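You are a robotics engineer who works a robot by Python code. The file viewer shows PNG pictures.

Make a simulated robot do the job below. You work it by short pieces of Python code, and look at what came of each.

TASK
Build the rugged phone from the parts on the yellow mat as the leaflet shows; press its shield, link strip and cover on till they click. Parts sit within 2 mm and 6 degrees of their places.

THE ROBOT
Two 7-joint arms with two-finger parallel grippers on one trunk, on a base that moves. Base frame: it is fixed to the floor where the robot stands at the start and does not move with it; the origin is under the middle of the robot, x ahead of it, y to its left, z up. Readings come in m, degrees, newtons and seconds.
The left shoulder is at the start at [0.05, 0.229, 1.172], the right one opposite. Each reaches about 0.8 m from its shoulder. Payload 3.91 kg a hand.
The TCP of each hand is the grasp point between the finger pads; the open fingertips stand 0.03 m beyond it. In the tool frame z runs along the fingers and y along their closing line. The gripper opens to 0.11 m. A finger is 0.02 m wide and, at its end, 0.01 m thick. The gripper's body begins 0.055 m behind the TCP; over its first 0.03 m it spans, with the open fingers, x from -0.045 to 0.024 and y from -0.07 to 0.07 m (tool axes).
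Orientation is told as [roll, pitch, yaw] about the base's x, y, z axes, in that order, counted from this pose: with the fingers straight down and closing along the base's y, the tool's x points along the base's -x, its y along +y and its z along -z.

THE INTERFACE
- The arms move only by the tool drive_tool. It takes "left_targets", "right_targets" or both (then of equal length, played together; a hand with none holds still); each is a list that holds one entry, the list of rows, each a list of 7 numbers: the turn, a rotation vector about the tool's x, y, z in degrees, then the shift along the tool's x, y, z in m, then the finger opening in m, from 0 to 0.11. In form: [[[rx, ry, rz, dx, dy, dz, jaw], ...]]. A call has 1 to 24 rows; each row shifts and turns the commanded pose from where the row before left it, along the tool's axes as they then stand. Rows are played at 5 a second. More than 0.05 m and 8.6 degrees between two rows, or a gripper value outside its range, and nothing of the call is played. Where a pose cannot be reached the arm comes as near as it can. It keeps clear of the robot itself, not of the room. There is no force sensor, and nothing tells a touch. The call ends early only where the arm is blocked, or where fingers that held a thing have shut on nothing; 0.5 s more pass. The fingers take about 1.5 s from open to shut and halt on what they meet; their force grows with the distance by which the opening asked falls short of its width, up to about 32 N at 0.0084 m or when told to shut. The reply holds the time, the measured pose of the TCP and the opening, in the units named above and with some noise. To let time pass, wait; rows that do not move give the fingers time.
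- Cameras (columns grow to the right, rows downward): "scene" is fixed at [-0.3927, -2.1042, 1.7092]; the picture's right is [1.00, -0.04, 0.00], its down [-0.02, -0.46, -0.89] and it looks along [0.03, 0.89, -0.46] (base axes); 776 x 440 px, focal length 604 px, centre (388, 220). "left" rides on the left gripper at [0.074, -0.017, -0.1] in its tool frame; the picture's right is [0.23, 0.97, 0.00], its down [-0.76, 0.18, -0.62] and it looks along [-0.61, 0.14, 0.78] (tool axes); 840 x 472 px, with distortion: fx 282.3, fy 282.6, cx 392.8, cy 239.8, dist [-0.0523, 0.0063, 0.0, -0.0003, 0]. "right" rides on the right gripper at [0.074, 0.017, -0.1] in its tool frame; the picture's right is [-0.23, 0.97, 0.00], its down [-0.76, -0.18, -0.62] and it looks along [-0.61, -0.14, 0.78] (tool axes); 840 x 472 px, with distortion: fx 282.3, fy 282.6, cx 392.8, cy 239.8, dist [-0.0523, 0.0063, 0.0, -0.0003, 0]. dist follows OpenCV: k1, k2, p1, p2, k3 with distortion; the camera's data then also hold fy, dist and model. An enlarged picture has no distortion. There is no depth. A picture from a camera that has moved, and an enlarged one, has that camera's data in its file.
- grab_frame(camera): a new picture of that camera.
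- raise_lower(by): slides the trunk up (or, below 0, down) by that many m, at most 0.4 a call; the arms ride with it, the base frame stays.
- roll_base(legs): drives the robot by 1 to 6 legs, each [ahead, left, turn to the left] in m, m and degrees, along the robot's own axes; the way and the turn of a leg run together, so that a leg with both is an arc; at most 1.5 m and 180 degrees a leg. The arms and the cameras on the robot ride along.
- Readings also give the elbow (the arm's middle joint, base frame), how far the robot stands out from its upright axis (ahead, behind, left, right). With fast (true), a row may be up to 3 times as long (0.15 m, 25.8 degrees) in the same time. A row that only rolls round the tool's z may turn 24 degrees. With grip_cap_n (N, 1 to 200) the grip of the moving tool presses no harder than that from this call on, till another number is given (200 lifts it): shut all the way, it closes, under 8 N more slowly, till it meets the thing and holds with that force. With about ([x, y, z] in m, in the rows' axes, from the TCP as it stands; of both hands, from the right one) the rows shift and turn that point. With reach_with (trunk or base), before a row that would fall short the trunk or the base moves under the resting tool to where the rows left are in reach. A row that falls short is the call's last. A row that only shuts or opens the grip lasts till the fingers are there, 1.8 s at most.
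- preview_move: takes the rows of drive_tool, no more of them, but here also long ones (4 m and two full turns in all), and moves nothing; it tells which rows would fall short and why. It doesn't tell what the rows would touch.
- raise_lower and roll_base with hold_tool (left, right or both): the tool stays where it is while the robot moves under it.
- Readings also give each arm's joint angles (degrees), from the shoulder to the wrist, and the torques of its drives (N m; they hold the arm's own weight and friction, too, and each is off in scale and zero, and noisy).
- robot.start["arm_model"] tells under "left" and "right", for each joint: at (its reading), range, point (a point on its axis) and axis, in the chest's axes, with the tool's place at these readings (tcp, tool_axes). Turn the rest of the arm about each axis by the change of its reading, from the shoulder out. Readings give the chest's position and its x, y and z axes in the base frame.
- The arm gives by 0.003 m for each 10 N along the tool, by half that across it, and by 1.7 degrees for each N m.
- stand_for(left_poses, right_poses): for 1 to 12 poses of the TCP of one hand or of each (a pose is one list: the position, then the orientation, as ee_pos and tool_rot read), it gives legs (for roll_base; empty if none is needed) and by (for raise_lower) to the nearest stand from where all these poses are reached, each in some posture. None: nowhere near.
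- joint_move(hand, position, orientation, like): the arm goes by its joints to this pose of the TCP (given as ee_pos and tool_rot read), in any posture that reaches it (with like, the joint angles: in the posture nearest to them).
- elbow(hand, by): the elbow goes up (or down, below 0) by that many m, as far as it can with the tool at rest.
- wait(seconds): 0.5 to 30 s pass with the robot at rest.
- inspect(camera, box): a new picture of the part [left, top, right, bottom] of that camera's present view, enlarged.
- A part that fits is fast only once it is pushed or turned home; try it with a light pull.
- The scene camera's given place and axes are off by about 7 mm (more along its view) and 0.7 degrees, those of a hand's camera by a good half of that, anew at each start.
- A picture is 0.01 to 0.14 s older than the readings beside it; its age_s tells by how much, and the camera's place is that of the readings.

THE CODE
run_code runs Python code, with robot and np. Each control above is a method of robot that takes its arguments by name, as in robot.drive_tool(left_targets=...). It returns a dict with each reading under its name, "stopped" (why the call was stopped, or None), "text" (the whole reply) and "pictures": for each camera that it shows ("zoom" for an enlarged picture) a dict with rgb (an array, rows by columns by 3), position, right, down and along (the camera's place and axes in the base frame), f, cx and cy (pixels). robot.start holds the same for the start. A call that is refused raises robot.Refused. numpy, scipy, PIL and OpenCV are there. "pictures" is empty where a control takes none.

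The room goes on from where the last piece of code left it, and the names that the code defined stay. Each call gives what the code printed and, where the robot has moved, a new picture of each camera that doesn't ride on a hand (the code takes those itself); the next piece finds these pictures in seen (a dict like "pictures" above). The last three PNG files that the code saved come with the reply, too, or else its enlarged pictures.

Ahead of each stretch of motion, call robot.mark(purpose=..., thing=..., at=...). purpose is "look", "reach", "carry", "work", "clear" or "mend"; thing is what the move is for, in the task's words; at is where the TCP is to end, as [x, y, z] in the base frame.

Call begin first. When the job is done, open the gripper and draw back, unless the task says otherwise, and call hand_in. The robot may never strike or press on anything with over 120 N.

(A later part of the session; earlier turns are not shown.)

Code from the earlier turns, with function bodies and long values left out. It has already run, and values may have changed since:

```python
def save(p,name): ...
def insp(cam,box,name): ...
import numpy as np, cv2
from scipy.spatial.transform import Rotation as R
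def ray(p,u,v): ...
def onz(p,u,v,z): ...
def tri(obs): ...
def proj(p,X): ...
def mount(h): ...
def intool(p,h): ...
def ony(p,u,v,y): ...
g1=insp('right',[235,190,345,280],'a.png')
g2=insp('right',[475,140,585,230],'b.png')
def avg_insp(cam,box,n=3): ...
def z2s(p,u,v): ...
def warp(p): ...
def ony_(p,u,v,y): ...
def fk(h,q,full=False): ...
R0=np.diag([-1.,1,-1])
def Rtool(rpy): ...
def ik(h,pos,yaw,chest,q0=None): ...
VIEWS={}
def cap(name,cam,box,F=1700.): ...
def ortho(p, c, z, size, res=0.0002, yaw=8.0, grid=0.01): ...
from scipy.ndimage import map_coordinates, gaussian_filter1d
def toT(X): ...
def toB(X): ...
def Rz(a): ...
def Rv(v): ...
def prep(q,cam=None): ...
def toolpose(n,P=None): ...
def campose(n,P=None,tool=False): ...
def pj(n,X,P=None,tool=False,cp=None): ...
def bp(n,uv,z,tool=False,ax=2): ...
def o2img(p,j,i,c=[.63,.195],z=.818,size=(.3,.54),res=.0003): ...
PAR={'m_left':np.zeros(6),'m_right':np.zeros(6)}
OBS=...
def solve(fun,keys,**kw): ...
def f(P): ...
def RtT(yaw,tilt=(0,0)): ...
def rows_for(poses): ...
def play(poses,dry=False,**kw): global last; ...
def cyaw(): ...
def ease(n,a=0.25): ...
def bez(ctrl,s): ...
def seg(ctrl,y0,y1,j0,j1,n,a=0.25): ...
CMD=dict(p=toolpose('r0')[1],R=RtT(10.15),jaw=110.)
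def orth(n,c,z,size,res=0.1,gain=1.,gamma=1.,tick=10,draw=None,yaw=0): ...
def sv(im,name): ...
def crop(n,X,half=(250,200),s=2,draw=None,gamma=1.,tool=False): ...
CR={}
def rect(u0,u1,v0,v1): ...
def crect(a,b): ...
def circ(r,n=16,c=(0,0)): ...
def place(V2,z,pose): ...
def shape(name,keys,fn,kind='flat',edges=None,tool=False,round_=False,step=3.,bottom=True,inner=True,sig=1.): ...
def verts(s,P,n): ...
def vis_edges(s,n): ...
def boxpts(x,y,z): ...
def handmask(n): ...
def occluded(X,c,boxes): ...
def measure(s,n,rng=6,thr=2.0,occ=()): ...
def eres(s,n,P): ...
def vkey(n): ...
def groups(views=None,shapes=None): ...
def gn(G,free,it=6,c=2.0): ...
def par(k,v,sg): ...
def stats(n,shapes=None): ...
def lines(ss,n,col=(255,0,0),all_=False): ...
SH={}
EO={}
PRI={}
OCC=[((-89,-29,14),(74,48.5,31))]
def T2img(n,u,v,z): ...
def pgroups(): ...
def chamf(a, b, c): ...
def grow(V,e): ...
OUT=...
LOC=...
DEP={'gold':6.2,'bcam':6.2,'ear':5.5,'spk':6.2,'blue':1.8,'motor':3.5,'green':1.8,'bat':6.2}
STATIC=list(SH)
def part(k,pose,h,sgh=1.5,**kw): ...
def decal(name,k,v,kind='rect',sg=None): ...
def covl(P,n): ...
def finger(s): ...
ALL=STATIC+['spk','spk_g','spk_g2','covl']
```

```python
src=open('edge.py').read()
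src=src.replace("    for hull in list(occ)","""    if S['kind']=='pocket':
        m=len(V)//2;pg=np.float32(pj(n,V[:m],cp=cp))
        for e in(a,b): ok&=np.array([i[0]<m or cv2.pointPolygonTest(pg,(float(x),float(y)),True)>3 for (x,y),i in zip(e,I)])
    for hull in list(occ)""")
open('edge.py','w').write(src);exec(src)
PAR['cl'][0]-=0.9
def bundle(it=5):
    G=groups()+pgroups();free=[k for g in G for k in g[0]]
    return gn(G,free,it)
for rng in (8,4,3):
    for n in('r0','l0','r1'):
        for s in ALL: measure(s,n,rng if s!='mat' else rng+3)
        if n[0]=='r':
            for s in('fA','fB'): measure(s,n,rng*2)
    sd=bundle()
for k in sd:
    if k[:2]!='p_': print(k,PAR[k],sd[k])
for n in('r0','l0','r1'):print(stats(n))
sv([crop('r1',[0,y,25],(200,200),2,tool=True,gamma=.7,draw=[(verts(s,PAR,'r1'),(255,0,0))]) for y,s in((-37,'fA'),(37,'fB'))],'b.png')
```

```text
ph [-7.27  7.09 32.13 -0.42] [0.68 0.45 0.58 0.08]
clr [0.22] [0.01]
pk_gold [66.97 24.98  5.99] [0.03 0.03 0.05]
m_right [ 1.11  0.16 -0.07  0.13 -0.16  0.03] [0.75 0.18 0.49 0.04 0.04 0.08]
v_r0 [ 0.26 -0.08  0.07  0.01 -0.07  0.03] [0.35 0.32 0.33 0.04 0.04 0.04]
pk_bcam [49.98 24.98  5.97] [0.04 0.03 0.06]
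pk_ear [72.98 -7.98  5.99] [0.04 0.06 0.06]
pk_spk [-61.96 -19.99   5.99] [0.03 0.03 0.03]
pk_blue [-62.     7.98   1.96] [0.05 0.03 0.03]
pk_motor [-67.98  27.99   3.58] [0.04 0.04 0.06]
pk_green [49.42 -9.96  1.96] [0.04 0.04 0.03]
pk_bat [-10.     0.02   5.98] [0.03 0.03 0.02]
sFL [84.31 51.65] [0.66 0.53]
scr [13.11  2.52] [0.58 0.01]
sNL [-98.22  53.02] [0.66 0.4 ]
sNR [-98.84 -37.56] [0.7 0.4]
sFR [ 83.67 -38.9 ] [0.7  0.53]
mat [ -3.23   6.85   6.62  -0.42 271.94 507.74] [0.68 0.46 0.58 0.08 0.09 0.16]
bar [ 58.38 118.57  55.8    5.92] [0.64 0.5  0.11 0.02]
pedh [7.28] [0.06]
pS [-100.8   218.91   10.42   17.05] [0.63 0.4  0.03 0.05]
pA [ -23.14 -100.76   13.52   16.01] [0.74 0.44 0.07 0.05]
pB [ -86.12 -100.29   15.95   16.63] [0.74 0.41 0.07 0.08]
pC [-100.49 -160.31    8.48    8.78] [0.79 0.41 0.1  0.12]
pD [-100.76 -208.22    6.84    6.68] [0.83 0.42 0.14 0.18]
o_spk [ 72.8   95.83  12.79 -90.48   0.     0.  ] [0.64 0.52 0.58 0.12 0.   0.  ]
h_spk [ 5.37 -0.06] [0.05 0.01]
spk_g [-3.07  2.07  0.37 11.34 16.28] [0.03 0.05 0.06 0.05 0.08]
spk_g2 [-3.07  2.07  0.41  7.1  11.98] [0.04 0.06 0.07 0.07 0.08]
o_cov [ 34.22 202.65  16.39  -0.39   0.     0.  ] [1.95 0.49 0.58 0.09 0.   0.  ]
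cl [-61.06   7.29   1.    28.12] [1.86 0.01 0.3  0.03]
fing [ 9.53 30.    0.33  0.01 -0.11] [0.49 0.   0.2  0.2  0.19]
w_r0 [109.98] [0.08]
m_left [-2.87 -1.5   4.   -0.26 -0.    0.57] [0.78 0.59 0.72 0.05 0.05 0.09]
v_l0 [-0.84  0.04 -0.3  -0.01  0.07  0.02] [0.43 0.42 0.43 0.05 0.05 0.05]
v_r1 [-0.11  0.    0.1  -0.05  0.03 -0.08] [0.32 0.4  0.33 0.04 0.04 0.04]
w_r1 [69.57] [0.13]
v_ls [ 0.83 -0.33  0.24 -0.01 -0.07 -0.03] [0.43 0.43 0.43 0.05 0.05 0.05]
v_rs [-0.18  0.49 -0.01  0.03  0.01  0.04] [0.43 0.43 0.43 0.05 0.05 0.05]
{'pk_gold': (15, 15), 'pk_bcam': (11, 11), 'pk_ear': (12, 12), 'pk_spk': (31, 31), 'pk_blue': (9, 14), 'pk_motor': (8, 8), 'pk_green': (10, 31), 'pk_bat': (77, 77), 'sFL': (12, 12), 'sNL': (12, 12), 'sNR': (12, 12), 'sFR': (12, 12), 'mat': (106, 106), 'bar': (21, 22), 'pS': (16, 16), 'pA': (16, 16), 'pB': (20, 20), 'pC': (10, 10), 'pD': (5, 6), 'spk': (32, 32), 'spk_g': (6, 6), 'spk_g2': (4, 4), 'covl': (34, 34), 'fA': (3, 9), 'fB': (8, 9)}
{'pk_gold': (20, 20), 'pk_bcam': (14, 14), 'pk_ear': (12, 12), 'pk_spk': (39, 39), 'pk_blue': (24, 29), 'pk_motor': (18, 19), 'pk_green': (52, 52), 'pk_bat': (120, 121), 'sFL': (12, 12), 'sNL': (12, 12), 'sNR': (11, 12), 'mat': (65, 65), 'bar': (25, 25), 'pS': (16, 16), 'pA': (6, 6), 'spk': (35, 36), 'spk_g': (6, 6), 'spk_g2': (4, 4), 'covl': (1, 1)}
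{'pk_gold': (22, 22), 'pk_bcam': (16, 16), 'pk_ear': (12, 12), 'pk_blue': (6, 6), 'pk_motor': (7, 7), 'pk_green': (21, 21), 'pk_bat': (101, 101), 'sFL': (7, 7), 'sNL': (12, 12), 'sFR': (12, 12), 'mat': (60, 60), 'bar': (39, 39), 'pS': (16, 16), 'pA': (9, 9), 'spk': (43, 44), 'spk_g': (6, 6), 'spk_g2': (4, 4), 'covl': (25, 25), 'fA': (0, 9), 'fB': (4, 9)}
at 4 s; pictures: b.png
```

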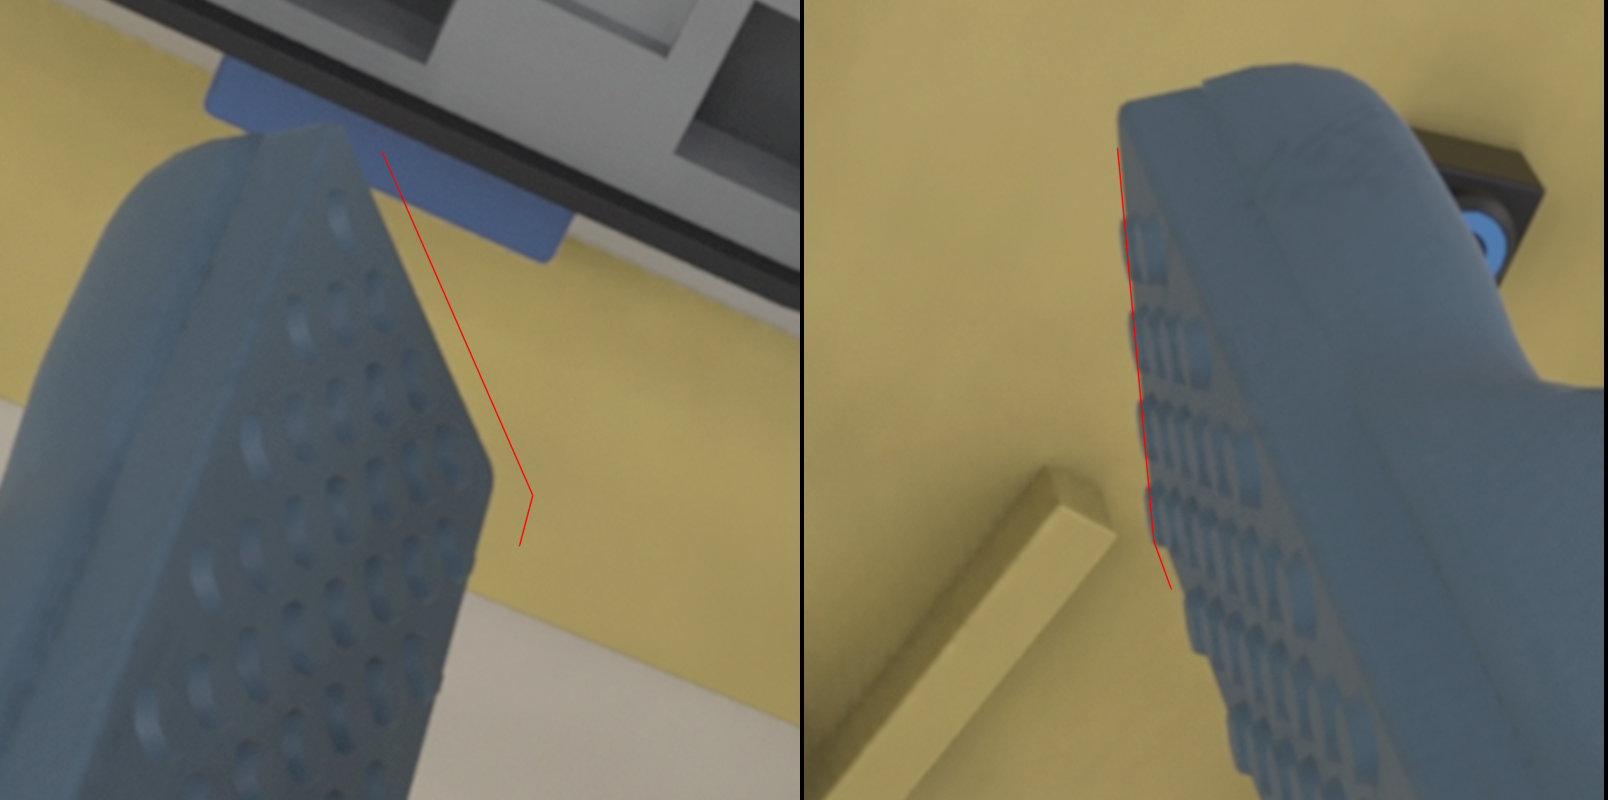

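```python
def finger(s):
    def fn(P,n):
        hw,zt,e,dx,dz=P['fing'];y=s*(P['w_'+n][0]/2+e);x=s*dx;zt+=s*dz
        return np.array([[hw+x,y+s*3.5,zt],[hw+x,y,zt],[-hw+x,y,zt],[-hw+x,y,zt-5]]),None
    return fn
crop('r1',[0,-37,25],(200,200),2,tool=True);cA=CR['r1'];crop('r1',[0,37,25],(200,200),2,tool=True);cB=CR['r1']
un=lambda c,x,y:np.array([c[0]+x/c[2],c[1]+y/c[2]])
z2m=lambda p,n,u,v:np.array([(u-p['cx'])/p['f']*VIEWS[n]['f']+VIEWS[n]['cx'],(v-p['cy'])/p['f']*VIEWS[n]['f']+VIEWS[n]['cy']])
FO=[('fA',1,'r1',un(cA,338,124)),('fA',2,'r1',un(cA,496,480)),('fB',1,'r1',un(cB,314,103)),
    ('fA',1,'r0',z2m(g1,'r0',408,69)),('fA',2,'r0',z2m(g1,'r0',486,217)),('fB',1,'r0',z2m(g2,'r0',258,101)),('fB',2,'r0',z2m(g2,'r0',256,279))]
shape('fA',['fing'],finger(-1),edges=[0,1,2],tool=True,step=1.);shape('fB',['fing'],finger(1),edges=[0,1],tool=True,step=1.);shape('fB0',['fing'],finger(1),edges=[0],tool=True,step=1.)
for k in list(EO):
    if k[0][0]=='f':EO.pop(k)
par('fing',[9.6,30,0.6,0,0],[.5,0,1.0,.05,.05])
fg=lambda:[(['fing','m_right','w_'+n],lambda P,s=s,i=i,n=n,uv=uv:(pj(n,verts(s,P,n)[i],P,tool=True)-uv)/0.8,False) for s,i,n,uv in FO]
def bundle(it=5):
    G=groups()+pgroups()+fg();free=[k for g in G for k in g[0]]
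    return gn(G,free,it)
sd=bundle()
for k in ('m_right','m_left','fing','w_r0','w_r1','v_r0','v_r1','v_rs','ph'): print(k,PAR[k],sd[k])
print([g[1](PAR) for g in fg()])
measure('fA','r0',4);measure('fA','r1',4);measure('fB','r0',4);measure('fB0','r1',4);sd=bundle()
for k in ('m_right','m_left','fing','w_r0','w_r1','v_r0','v_r1','v_rs','ph','o_spk','mat'): print(k,PAR[k],sd[k])
sv([crop('r1',[0,y,25],(200,200),2,tool=True,gamma=.7,draw=[(verts(s,PAR,'r1'),(255,0,0))]) for y,s in((-37,'fA'),(37,'fB'))],'b.png')
print(toolpose('r0')[1],toolpose('r1')[1])
sv([crop('l0',[60,20,33],(170,150),3,gamma=.6),crop('r1',[60,20,33],(230,225),2,gamma=.6)],'a.png')
```

```text
m_right [ 0.02  0.76 -1.07  0.11 -0.14  0.03] [0.32 0.16 0.54 0.04 0.04 0.05]
m_left [-3.55 -0.77  3.06 -0.26  0.    0.57] [0.63 0.57 0.76 0.05 0.05 0.08]
fing [ 9.78 30.    1.35  0.04  0.02] [0.05 0.   0.21 0.04 0.05]
w_r0 [109.98] [0.08]
w_r1 [69.61] [0.14]
v_r0 [-0.02 -0.08  0.06 -0.   -0.08  0.04] [0.32 0.32 0.33 0.04 0.04 0.04]
v_r1 [ 0.15 -0.34  0.09 -0.05  0.01 -0.08] [0.31 0.35 0.33 0.04 0.04 0.04]
v_rs [-0.34  0.6  -0.06  0.04  0.03  0.06] [0.42 0.42 0.43 0.05 0.05 0.05]
ph [-6.64  7.92 33.09 -0.42] [0.41 0.33 0.62 0.06]
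[array([0.16, 0.29]), array([-0.15, -1.02]), array([0.74, 0.4 ]), array([-1.42,  0.72]), array([ 1.4 , -0.71]), array([-0.74, -0.61]), array([0.12, 0.93])]
m_right [-0.39  0.53 -0.59  0.09 -0.12 -0.05] [0.28 0.13 0.48 0.04 0.04 0.03]
m_left [-3.53 -0.84  3.55 -0.26 -0.    0.49] [0.61 0.57 0.72 0.05 0.05 0.07]
fing [ 9.75 30.    1.1   0.04  0.04] [0.04 0.   0.19 0.03 0.05]
w_r0 [109.98] [0.08]
w_r1 [69.59] [0.13]
v_r0 [-0.15 -0.01  0.08 -0.02 -0.11  0.03] [0.32 0.32 0.33 0.04 0.04 0.04]
v_r1 [ 0.1  -0.28  0.09 -0.06 -0.02 -0.09] [0.31 0.34 0.33 0.04 0.04 0.04]
v_rs [-0.22  0.45 -0.05  0.02  0.01  0.04] [0.42 0.42 0.43 0.05 0.05 0.05]
ph [-6.32  8.18 32.58 -0.34] [0.39 0.32 0.57 0.05]
o_spk [ 73.62  97.03  13.23 -90.4    0.     0.  ] [0.39 0.34 0.58 0.1  0.   0.  ]
mat [ -2.29   7.96   7.08  -0.33 271.92 507.71] [0.39 0.33 0.58 0.05 0.09 0.16]
[-135.45   52.13  344.34] [  4.62  34.56 150.83]
at 4 s; pictures: b.png, a.png
```

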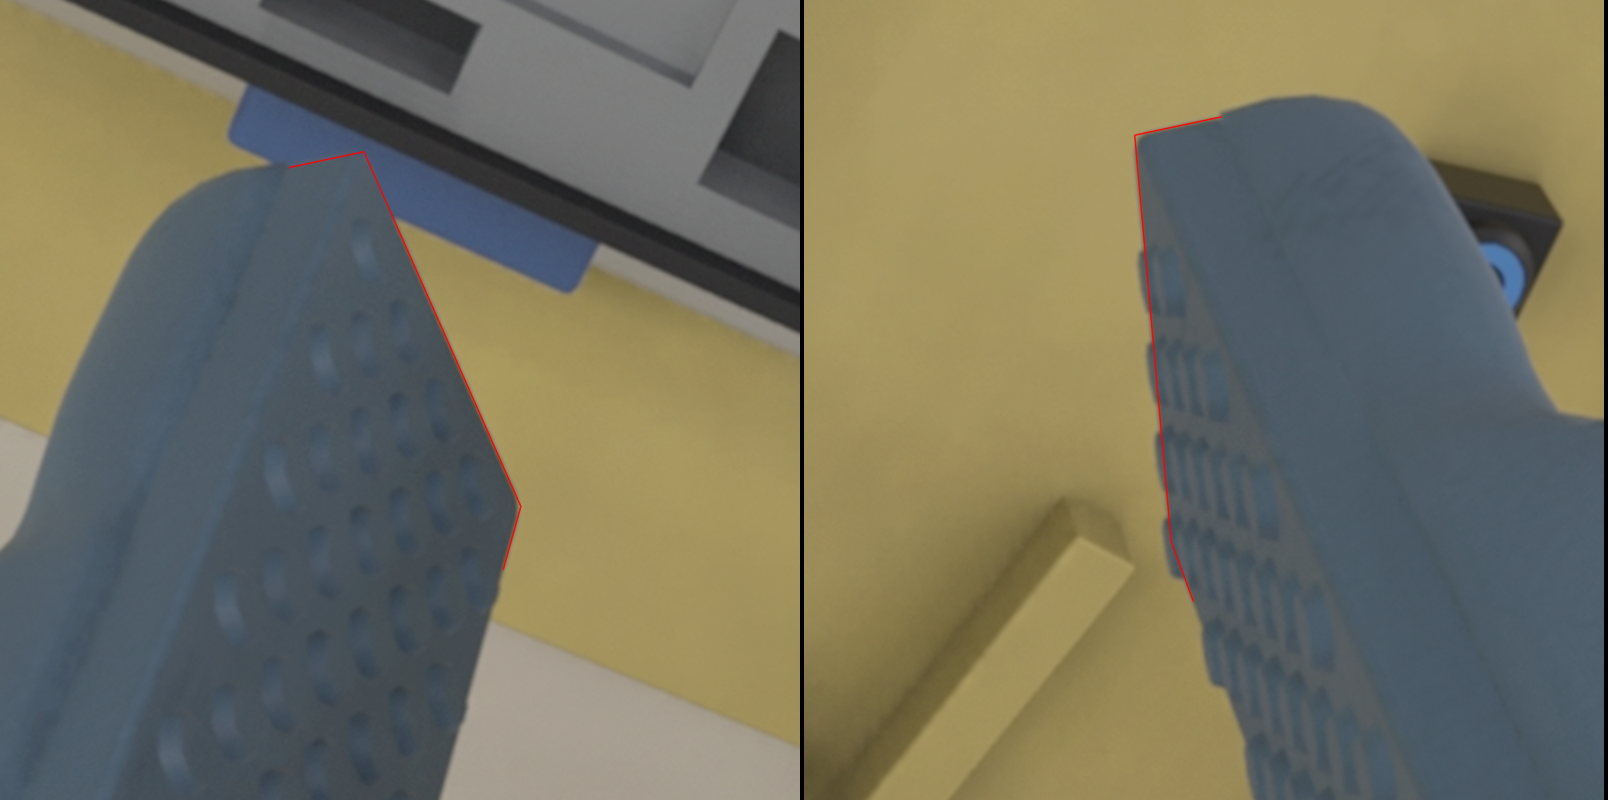

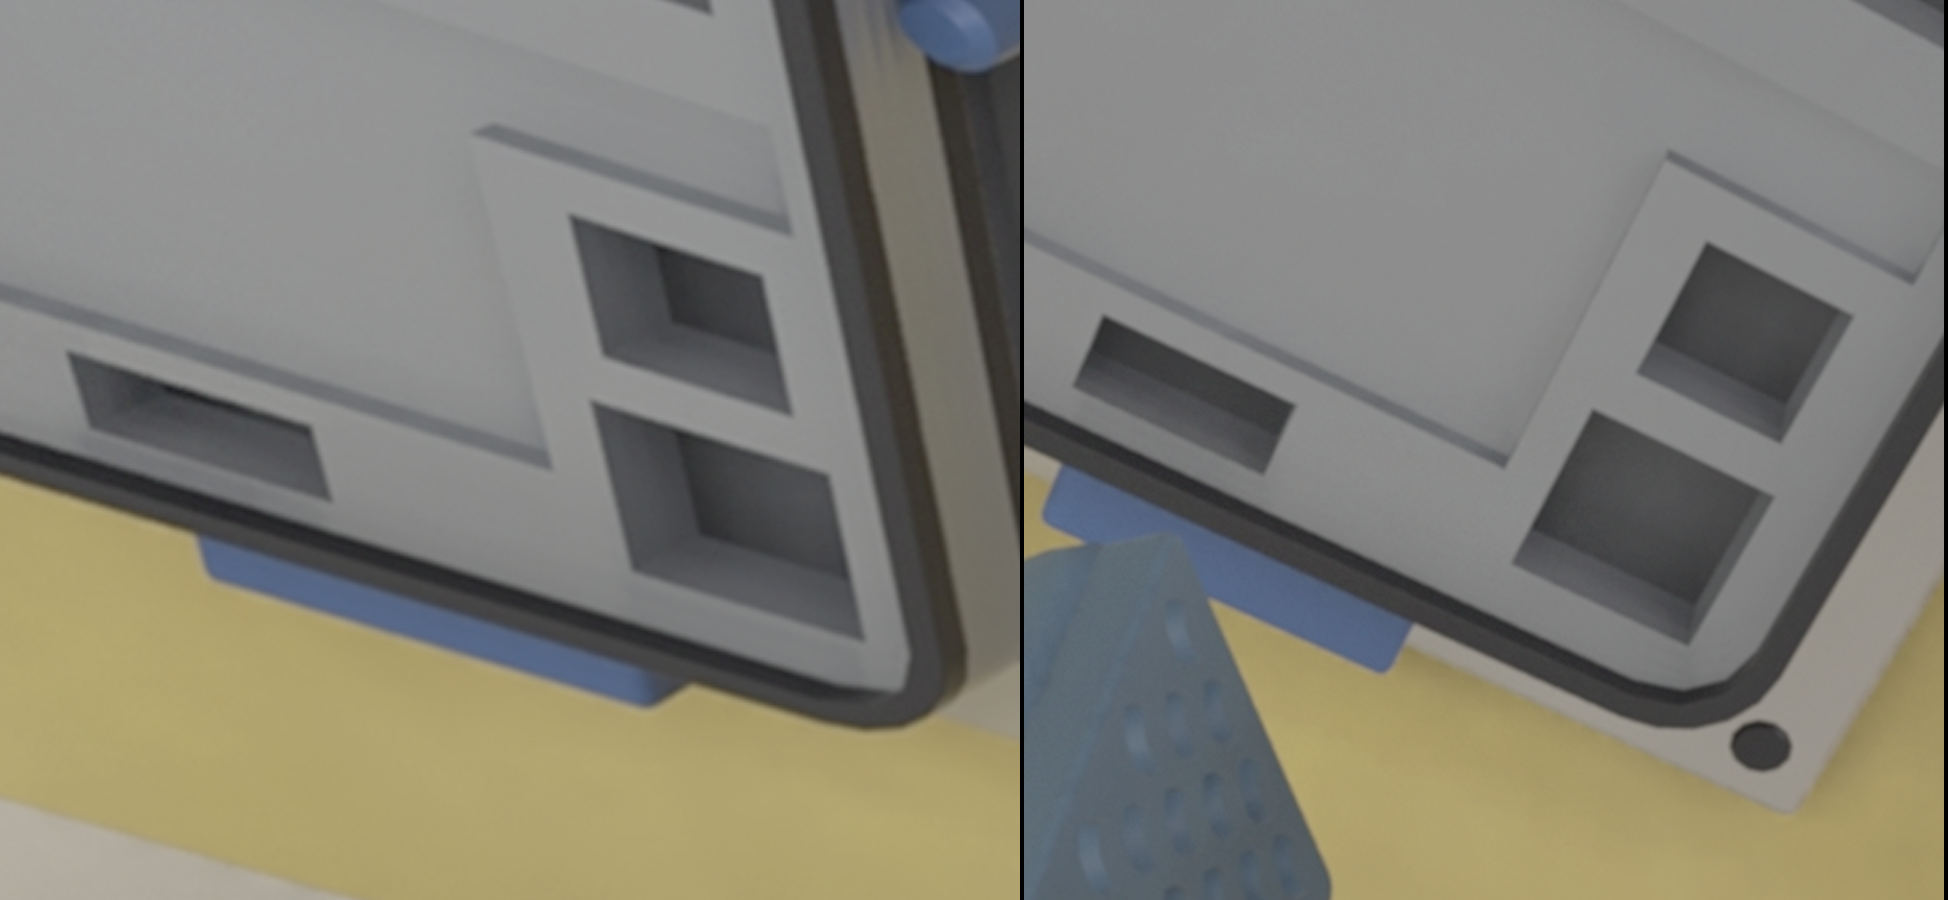

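```python
def octo(a,b,c): 
    a/=2;b/=2;return np.array([[-a+c,-b],[a-c,-b],[a,-b+c],[a,b-c],[a-c,b],[-a+c,b],[-a,b-c],[-a,-b+c]])
par('rim',[157.6,73.6,2.3,2.2],[1,1,1,.5])
shape('rimI',['rim','ph'],lambda P,n:tuple(place(octo(P['rim'][0],P['rim'][1],9),z,P['ph']) for z in(P['rim'][2],0)),'pocket',edges=[0,2,4,6],step=6,inner=False)
shape('rimO',['rim','ph'],lambda P,n:tuple(place(octo(P['rim'][0]+2*P['rim'][3],P['rim'][1]+2*P['rim'][3],11),z,P['ph']) for z in(P['rim'][2],0)),'solid',edges=[0,2,4,6],step=6,inner=False,bottom=False,sig=1.5)
for s in('rimI','rimO'): SH[s]['static']=True;STATIC.append(s);ALL.append(s)
for rng in(6,3):
    for n in('r0','l0','r1'):
        for s in('rimI','rimO'):measure(s,n,rng)
    print(gn(groups(),['rim']),PAR['rim'])
print([stats(n,['rimI','rimO']) for n in('r0','l0','r1')])
o=PAR['o_spk'];tg=[o[0],o[1],o[2]+30+12]
play(seg([CMD['p'],[tg[0],tg[1],110],tg],42,89.6,70,38,9))
def newview(n,cam='right',box=None):
    box=box or ([160,0,660,280] if cam=='right' else [0,0,300,250])
    q=prep(cap(n,cam,box));q['cmd']=dict(CMD)
    if cam=='left': q['R0']=VIEWS['l0']['R0'];q['t0']=VIEWS['l0']['t0'];par('v_'+n,PAR['v_l0'],[1,1,1,.2,.2,.2])
    else: par('v_'+n,np.zeros(6),[.5,.5,.5,.06,.06,.06]);par('w_'+n,[q['w']*1000],.15)
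    return q
def locate(n,ss=None,rngs=(16,8,4,3)):
    ss=ss or ALL
    for rng in rngs:
        for s in ss: measure(s,n,rng)
        sd=gn(groups([n],ss),['v_'+n],c=max(2,rng/1.5))
    st=stats(n,ss);Rt,t=toolpose(n);e=R.from_matrix(Rt@R0).as_euler('zyx',degrees=True)
    print(n,'inl',sum(a for a,b in st.values()),'/',sum(b for a,b in st.values()),'d',PAR['v_'+n],'sd',sd['v_'+n])
    if n[0]=='r':
        c=VIEWS[n]['cmd'];print('   tcp',t,'tip',t+30*Rt[:,2],'tip-cmd',t+30*Rt[:,2]-c['p']-30*c['R'][:,2],'rot-cmd',np.degrees(R.from_matrix(Rt@c['R'].T).as_rotvec()))
    return st
newview('r2');print(locate('r2'));newview('l2','left');locate('l2',rngs=(6,3))
sv([crop('r2',PAR['o_spk'][:3],(450,400),1,gamma=.7,draw=lines(ALL,'r2')),crop('l2',PAR['o_spk'][:3]+[0,0,10],(200,200),2,gamma=.7)],'a.png')
```

```text
{'rim': array([0.02, 0.02, 0.02, 0.02])} [157.69  73.73   2.35   2.07]
{'rim': array([0.02, 0.02, 0.02, 0.02])} [157.68  73.73   2.35   2.07]
[{'rimI': (32, 32), 'rimO': (30, 32)}, {'rimI': (64, 64), 'rimO': (32, 32)}, {'rimI': (9, 9), 'rimO': (52, 52)}]
t 6.6 stopped None cmd [73.62 97.03 55.23] ee [72.38 97.58 54.8 ] [0.1, 0.2, 97.6] w 0.0379 q [83.4, 9.3, -101.2, 72.7, 87.5, -76.5, -15.1] tq [18.12, -0.54, 7.36, -0.33, -0.01, 0.06, 0.03] trunk [-0.392, 0.111]
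r2 inl 147 / 180 d [-0.16 -0.15  0.03 -0.02 -0.01 -0.06] sd [0.01 0.01 0.02 0.02 0.02 0.  ]
   tcp [72.03 97.93 54.46] tip [71.95 97.91 24.46] tip-cmd [-1.67  0.88 -0.78] rot-cmd [-0.03  0.14 -0.1 ]
{'pk_gold': (20, 20), 'pk_bcam': (14, 18), 'pk_green': (13, 20), 'pk_bat': (41, 41), 'sFL': (10, 12), 'mat': (10, 10), 'bar': (21, 22), 'rimI': (0, 17), 'rimO': (18, 20)}
l2 inl 523 / 568 d [-0.75  0.31 -0.1   0.01  0.05  0.03] sd [0.05 0.04 0.08 0.01 0.01 0.01]
at 7 s; pictures: scene, a.png
```

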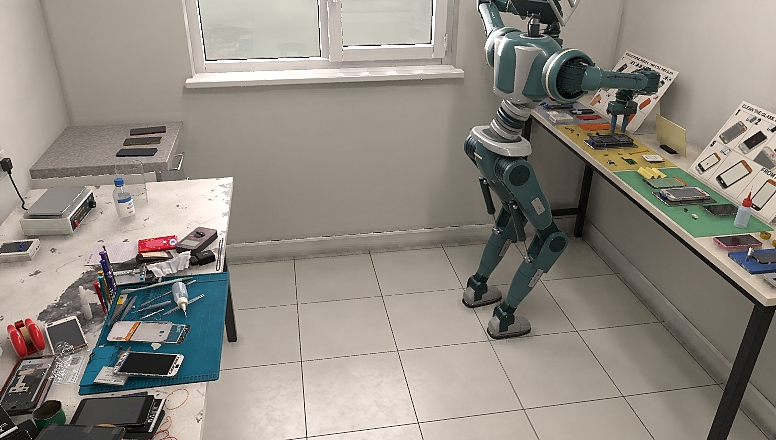

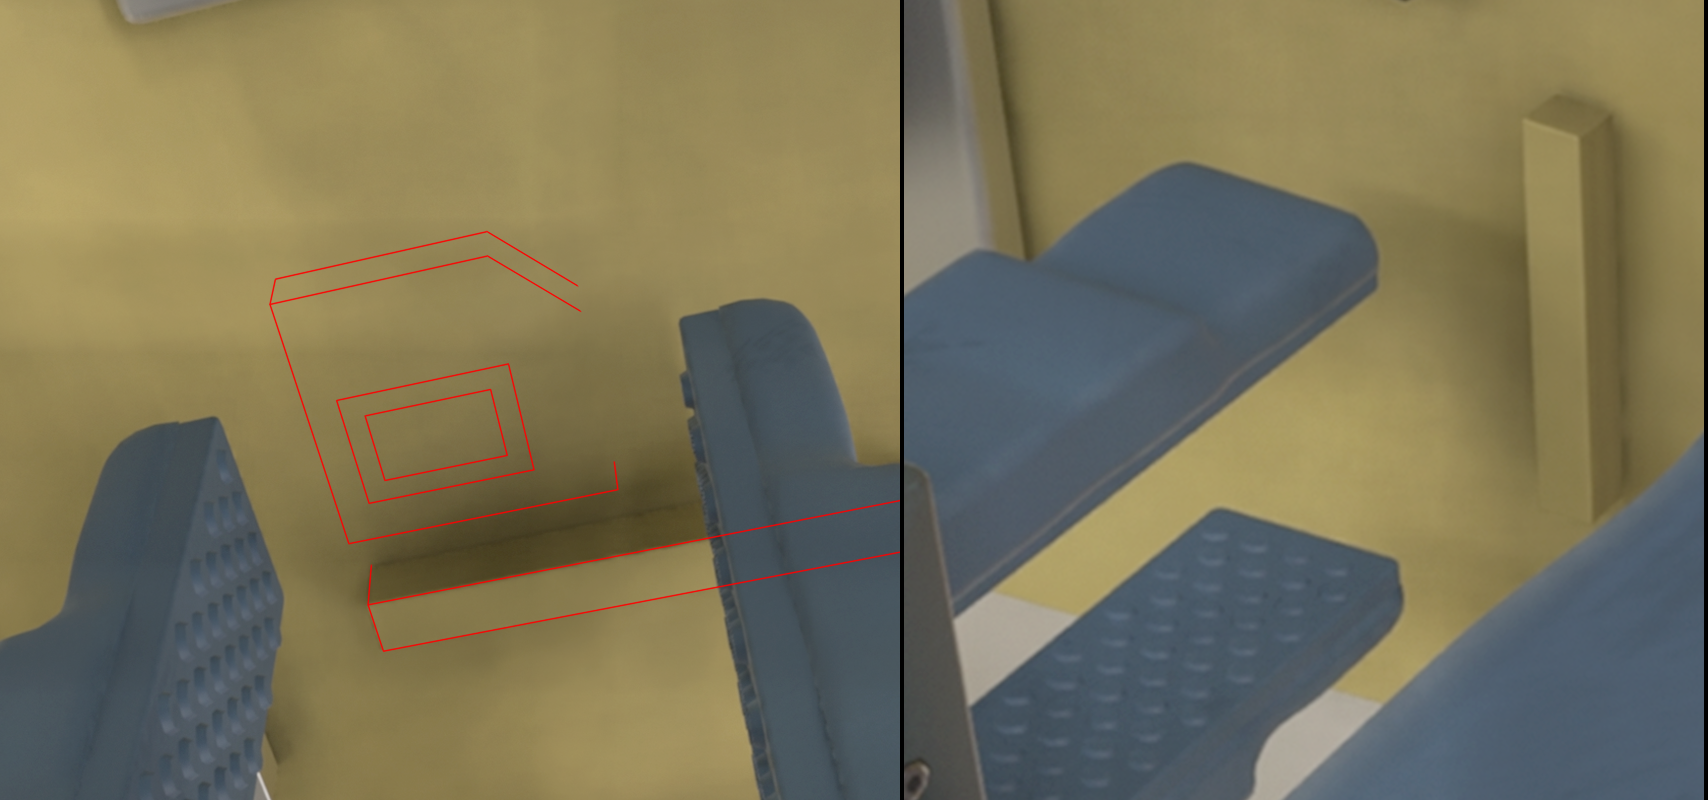

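```python
save(robot.grab_frame(camera='right')['pictures']['right'],'a.png')
sv([orth(n,(0,100),15.7,(290,300),0.33) for n in('r2','l2')],'b.png')
p=insp('scene',[555,115,675,180],'c.png')
```

```text
at 7 s; pictures: a.png, b.png, c.png
```

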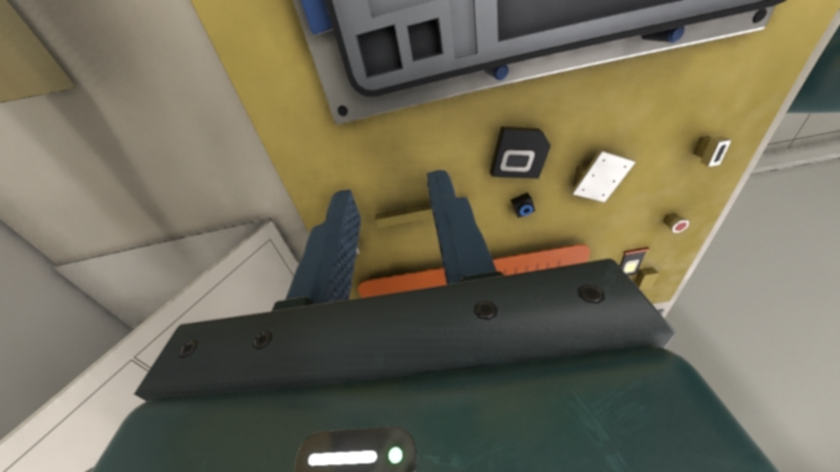

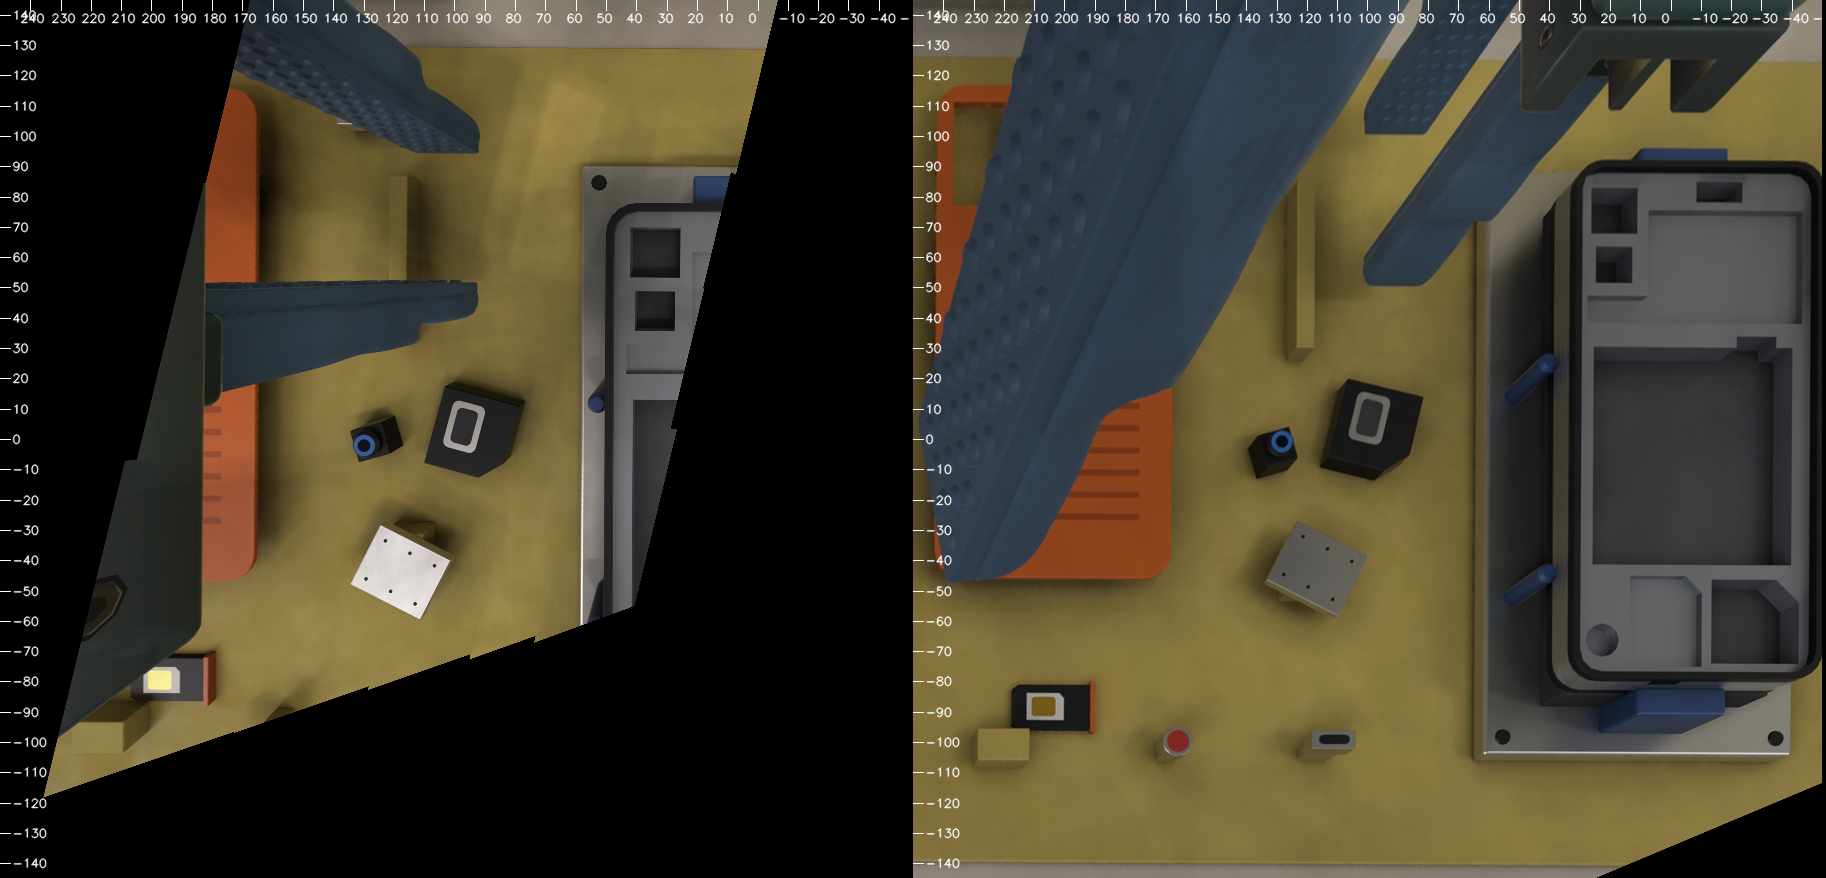

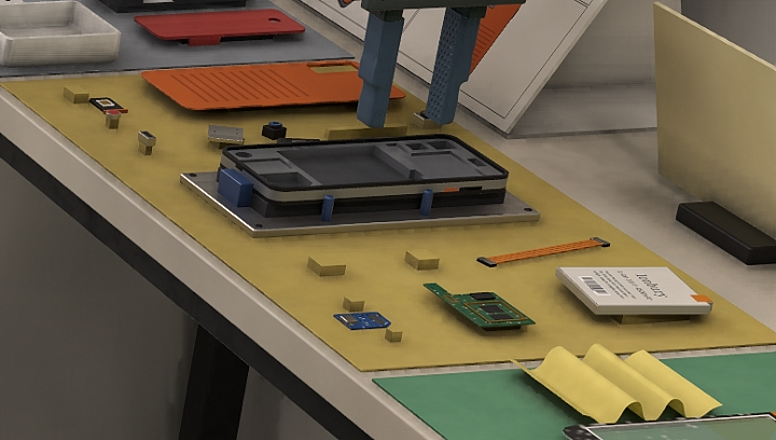

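```python
SPK=['spk','spk_g','spk_g2']
def forget(ss):
    for k in list(EO):
        if k[0] in ss: EO.pop(k)
def tight(k,sg): PRI[k]=(PAR[k].copy(),np.broadcast_to(np.maximum(np.array(sg,float),1e-4),PAR[k].shape).copy())
forget(SPK);tight('h_spk',[.08,.02]);tight('spk_g',.06);tight('spk_g2',.06)
par('o_spk',[4.2,94,13.2,-104,0,0],[5,5,1,5,0,0])
def fitpart(k,ss,views,rngs=(14,8,4,3),free=()):
    for rng in rngs:
        for n in views:
            for s in ss: measure(s,n,rng if n[0]=='r' else max(3,rng//2))
        sd=gn(groups(views,ss),['o_'+k]+(list(free) if rng<6 else []),c=max(2,rng/1.5))
    print(k,PAR['o_'+k],'sd',sd['o_'+k],[stats(n,ss) for n in views],{f:PAR[f] for f in free})
fitpart('spk',SPK,['r2','l2'])
def mfing(n):
    for rng in(6,3):
        measure('fA',n,rng);measure('fB0',n,rng);measure('fBv',n,rng);gn(groups([n],['fA','fB0','fBv']),['w_'+n])
def fBv(P,n):
    V=finger(1)(P,n)[0];return np.array([V[1],V[1]-[0,0,8]]),None
shape('fBv',['fing'],fBv,edges=[0],tool=True,step=2.)
mfing('r2');sd=bundle()
def rep():
    for k in ('m_right','m_left','fing','ph','o_spk','mat','pedh','h_spk','rim'): print(k,PAR[k],sd.get(k))
rep();print(PAR['w_r2'],stats('r2'))
def fl_(nr,col=(255,0,0)):
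    Rt,t=toolpose(nr);return [(verts(s,PAR,nr)@Rt.T+t,col) for s in('fA','fB')]
sv([crop('r2',[72,97,22],(400,250),1.2,gamma=.7,draw=fl_('r2')),crop('l2',[72,97,25],(150,150),3,gamma=.7,draw=fl_('r2'))],'a.png')
sv([crop('r2',[50,35,33],(450,300),2,gamma=.6,draw=lines(ALL,'r2'))],'b.png')
```

```text
spk [   4.88   94.33   13.74 -105.2     0.      0.  ] sd [0.02 0.01 0.03 0.08 0.   0.  ] [{'spk': (25, 45), 'spk_g': (1, 6), 'spk_g2': (2, 4)}, {'spk': (20, 42), 'spk_g': (2, 6), 'spk_g2': (2, 4)}] {}
m_right [-0.67  0.62 -0.25  0.11 -0.1  -0.01] [0.16 0.08 0.27 0.03 0.03 0.02]
m_left [-3.75 -0.52  3.89 -0.26  0.    0.52] [0.52 0.51 0.54 0.05 0.05 0.06]
fing [ 9.73 30.    0.95  0.03 -0.01] [0.02 0.   0.1  0.02 0.04]
ph [-6.1   8.23 32.05 -0.35] [0.29 0.27 0.36 0.04]
o_spk [   5.12   94.43   13.2  -105.21    0.      0.  ] [0.28 0.27 0.36 0.09 0.   0.  ]
mat [ -2.08   7.98   6.53  -0.36 272.07 507.98] [0.29 0.28 0.36 0.04 0.07 0.13]
pedh [7.25] [0.05]
h_spk [ 5.33 -0.05] [0.05 0.01]
rim [157.71  73.68   2.25   2.16] [0.03 0.02 0.01 0.01]
[37.8] {'pk_gold': (20, 20), 'pk_bcam': (18, 18), 'pk_green': (14, 20), 'pk_bat': (41, 41), 'sFL': (12, 12), 'mat': (10, 10), 'bar': (21, 22), 'rimI': (17, 17), 'rimO': (18, 20), 'spk': (25, 45), 'spk_g': (4, 6), 'spk_g2': (2, 4), 'fA': (22, 22), 'fB0': (2, 2), 'fBv': (2, 3)}
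at 7 s; pictures: a.png, b.png
```

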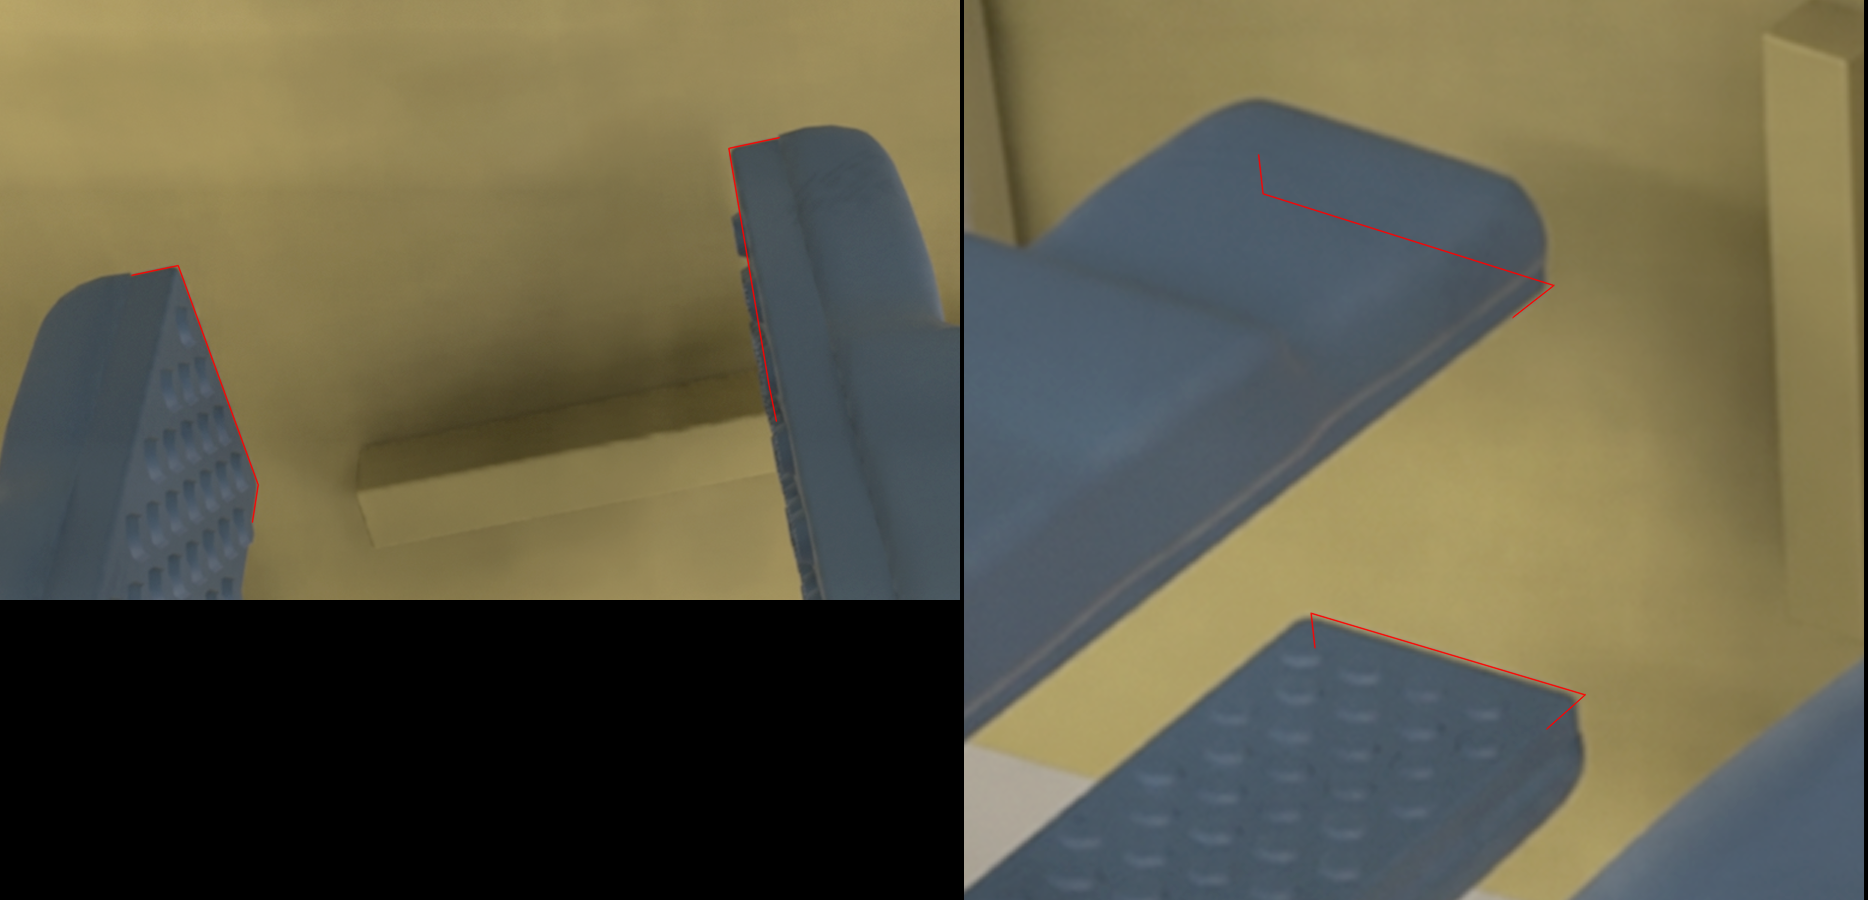

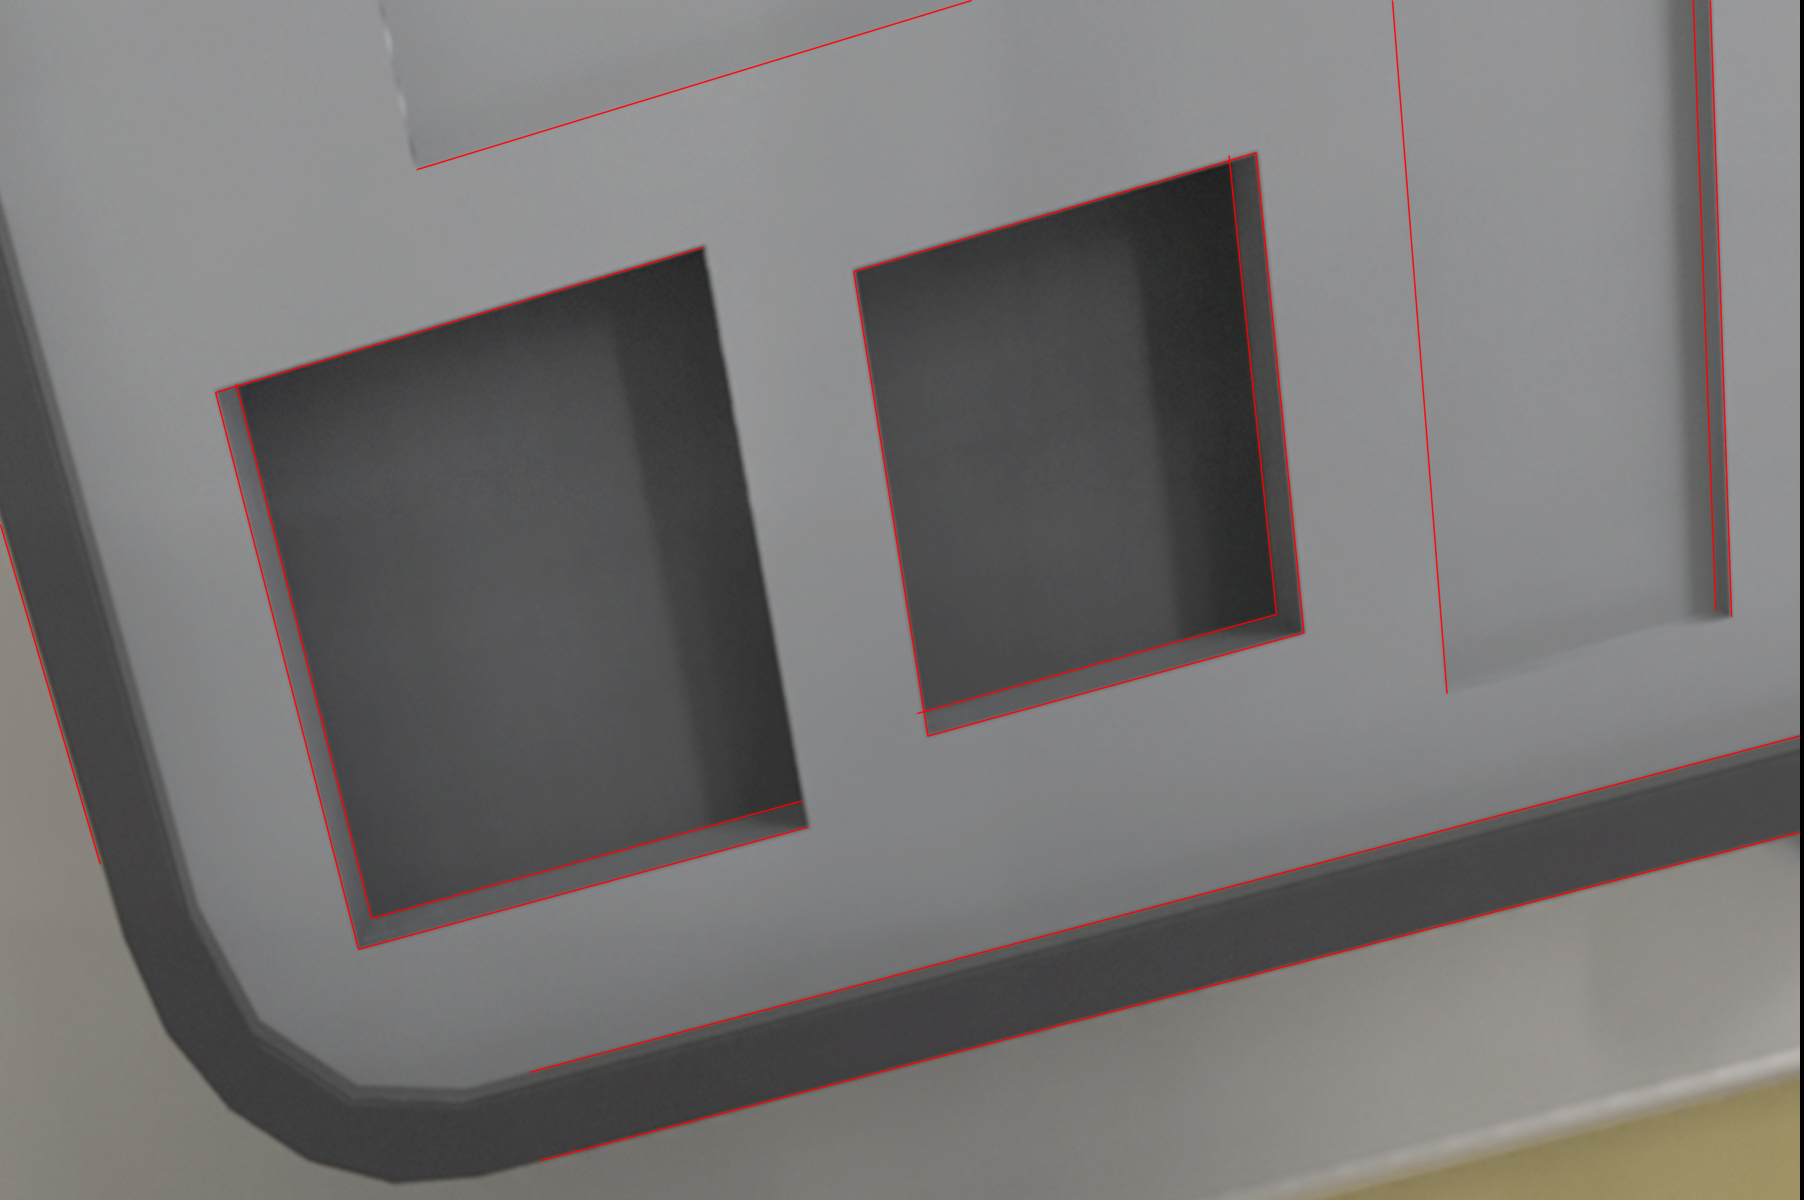

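```python
par('o_spk',PAR['o_spk'],[5,5,2,5,5,5]);fitpart('spk',SPK,['r2','l2'])
sv([crop('r2',PAR['o_spk'][:3],(250,250),2,gamma=.5,draw=lines(SPK,'r2')),crop('l2',PAR['o_spk'][:3],(100,100),4.5,gamma=.5,draw=lines(SPK,'l2'))],'a.png')
```

```text
spk [   5.12   94.44   13.25 -105.08   -0.45    0.2 ] sd [0.02 0.01 0.03 0.09 0.12 0.16] [{'spk': (23, 45), 'spk_g': (4, 6), 'spk_g2': (2, 4)}, {'spk': (23, 42), 'spk_g': (3, 6), 'spk_g2': (2, 4)}] {}
at 7 s; pictures: a.png
```

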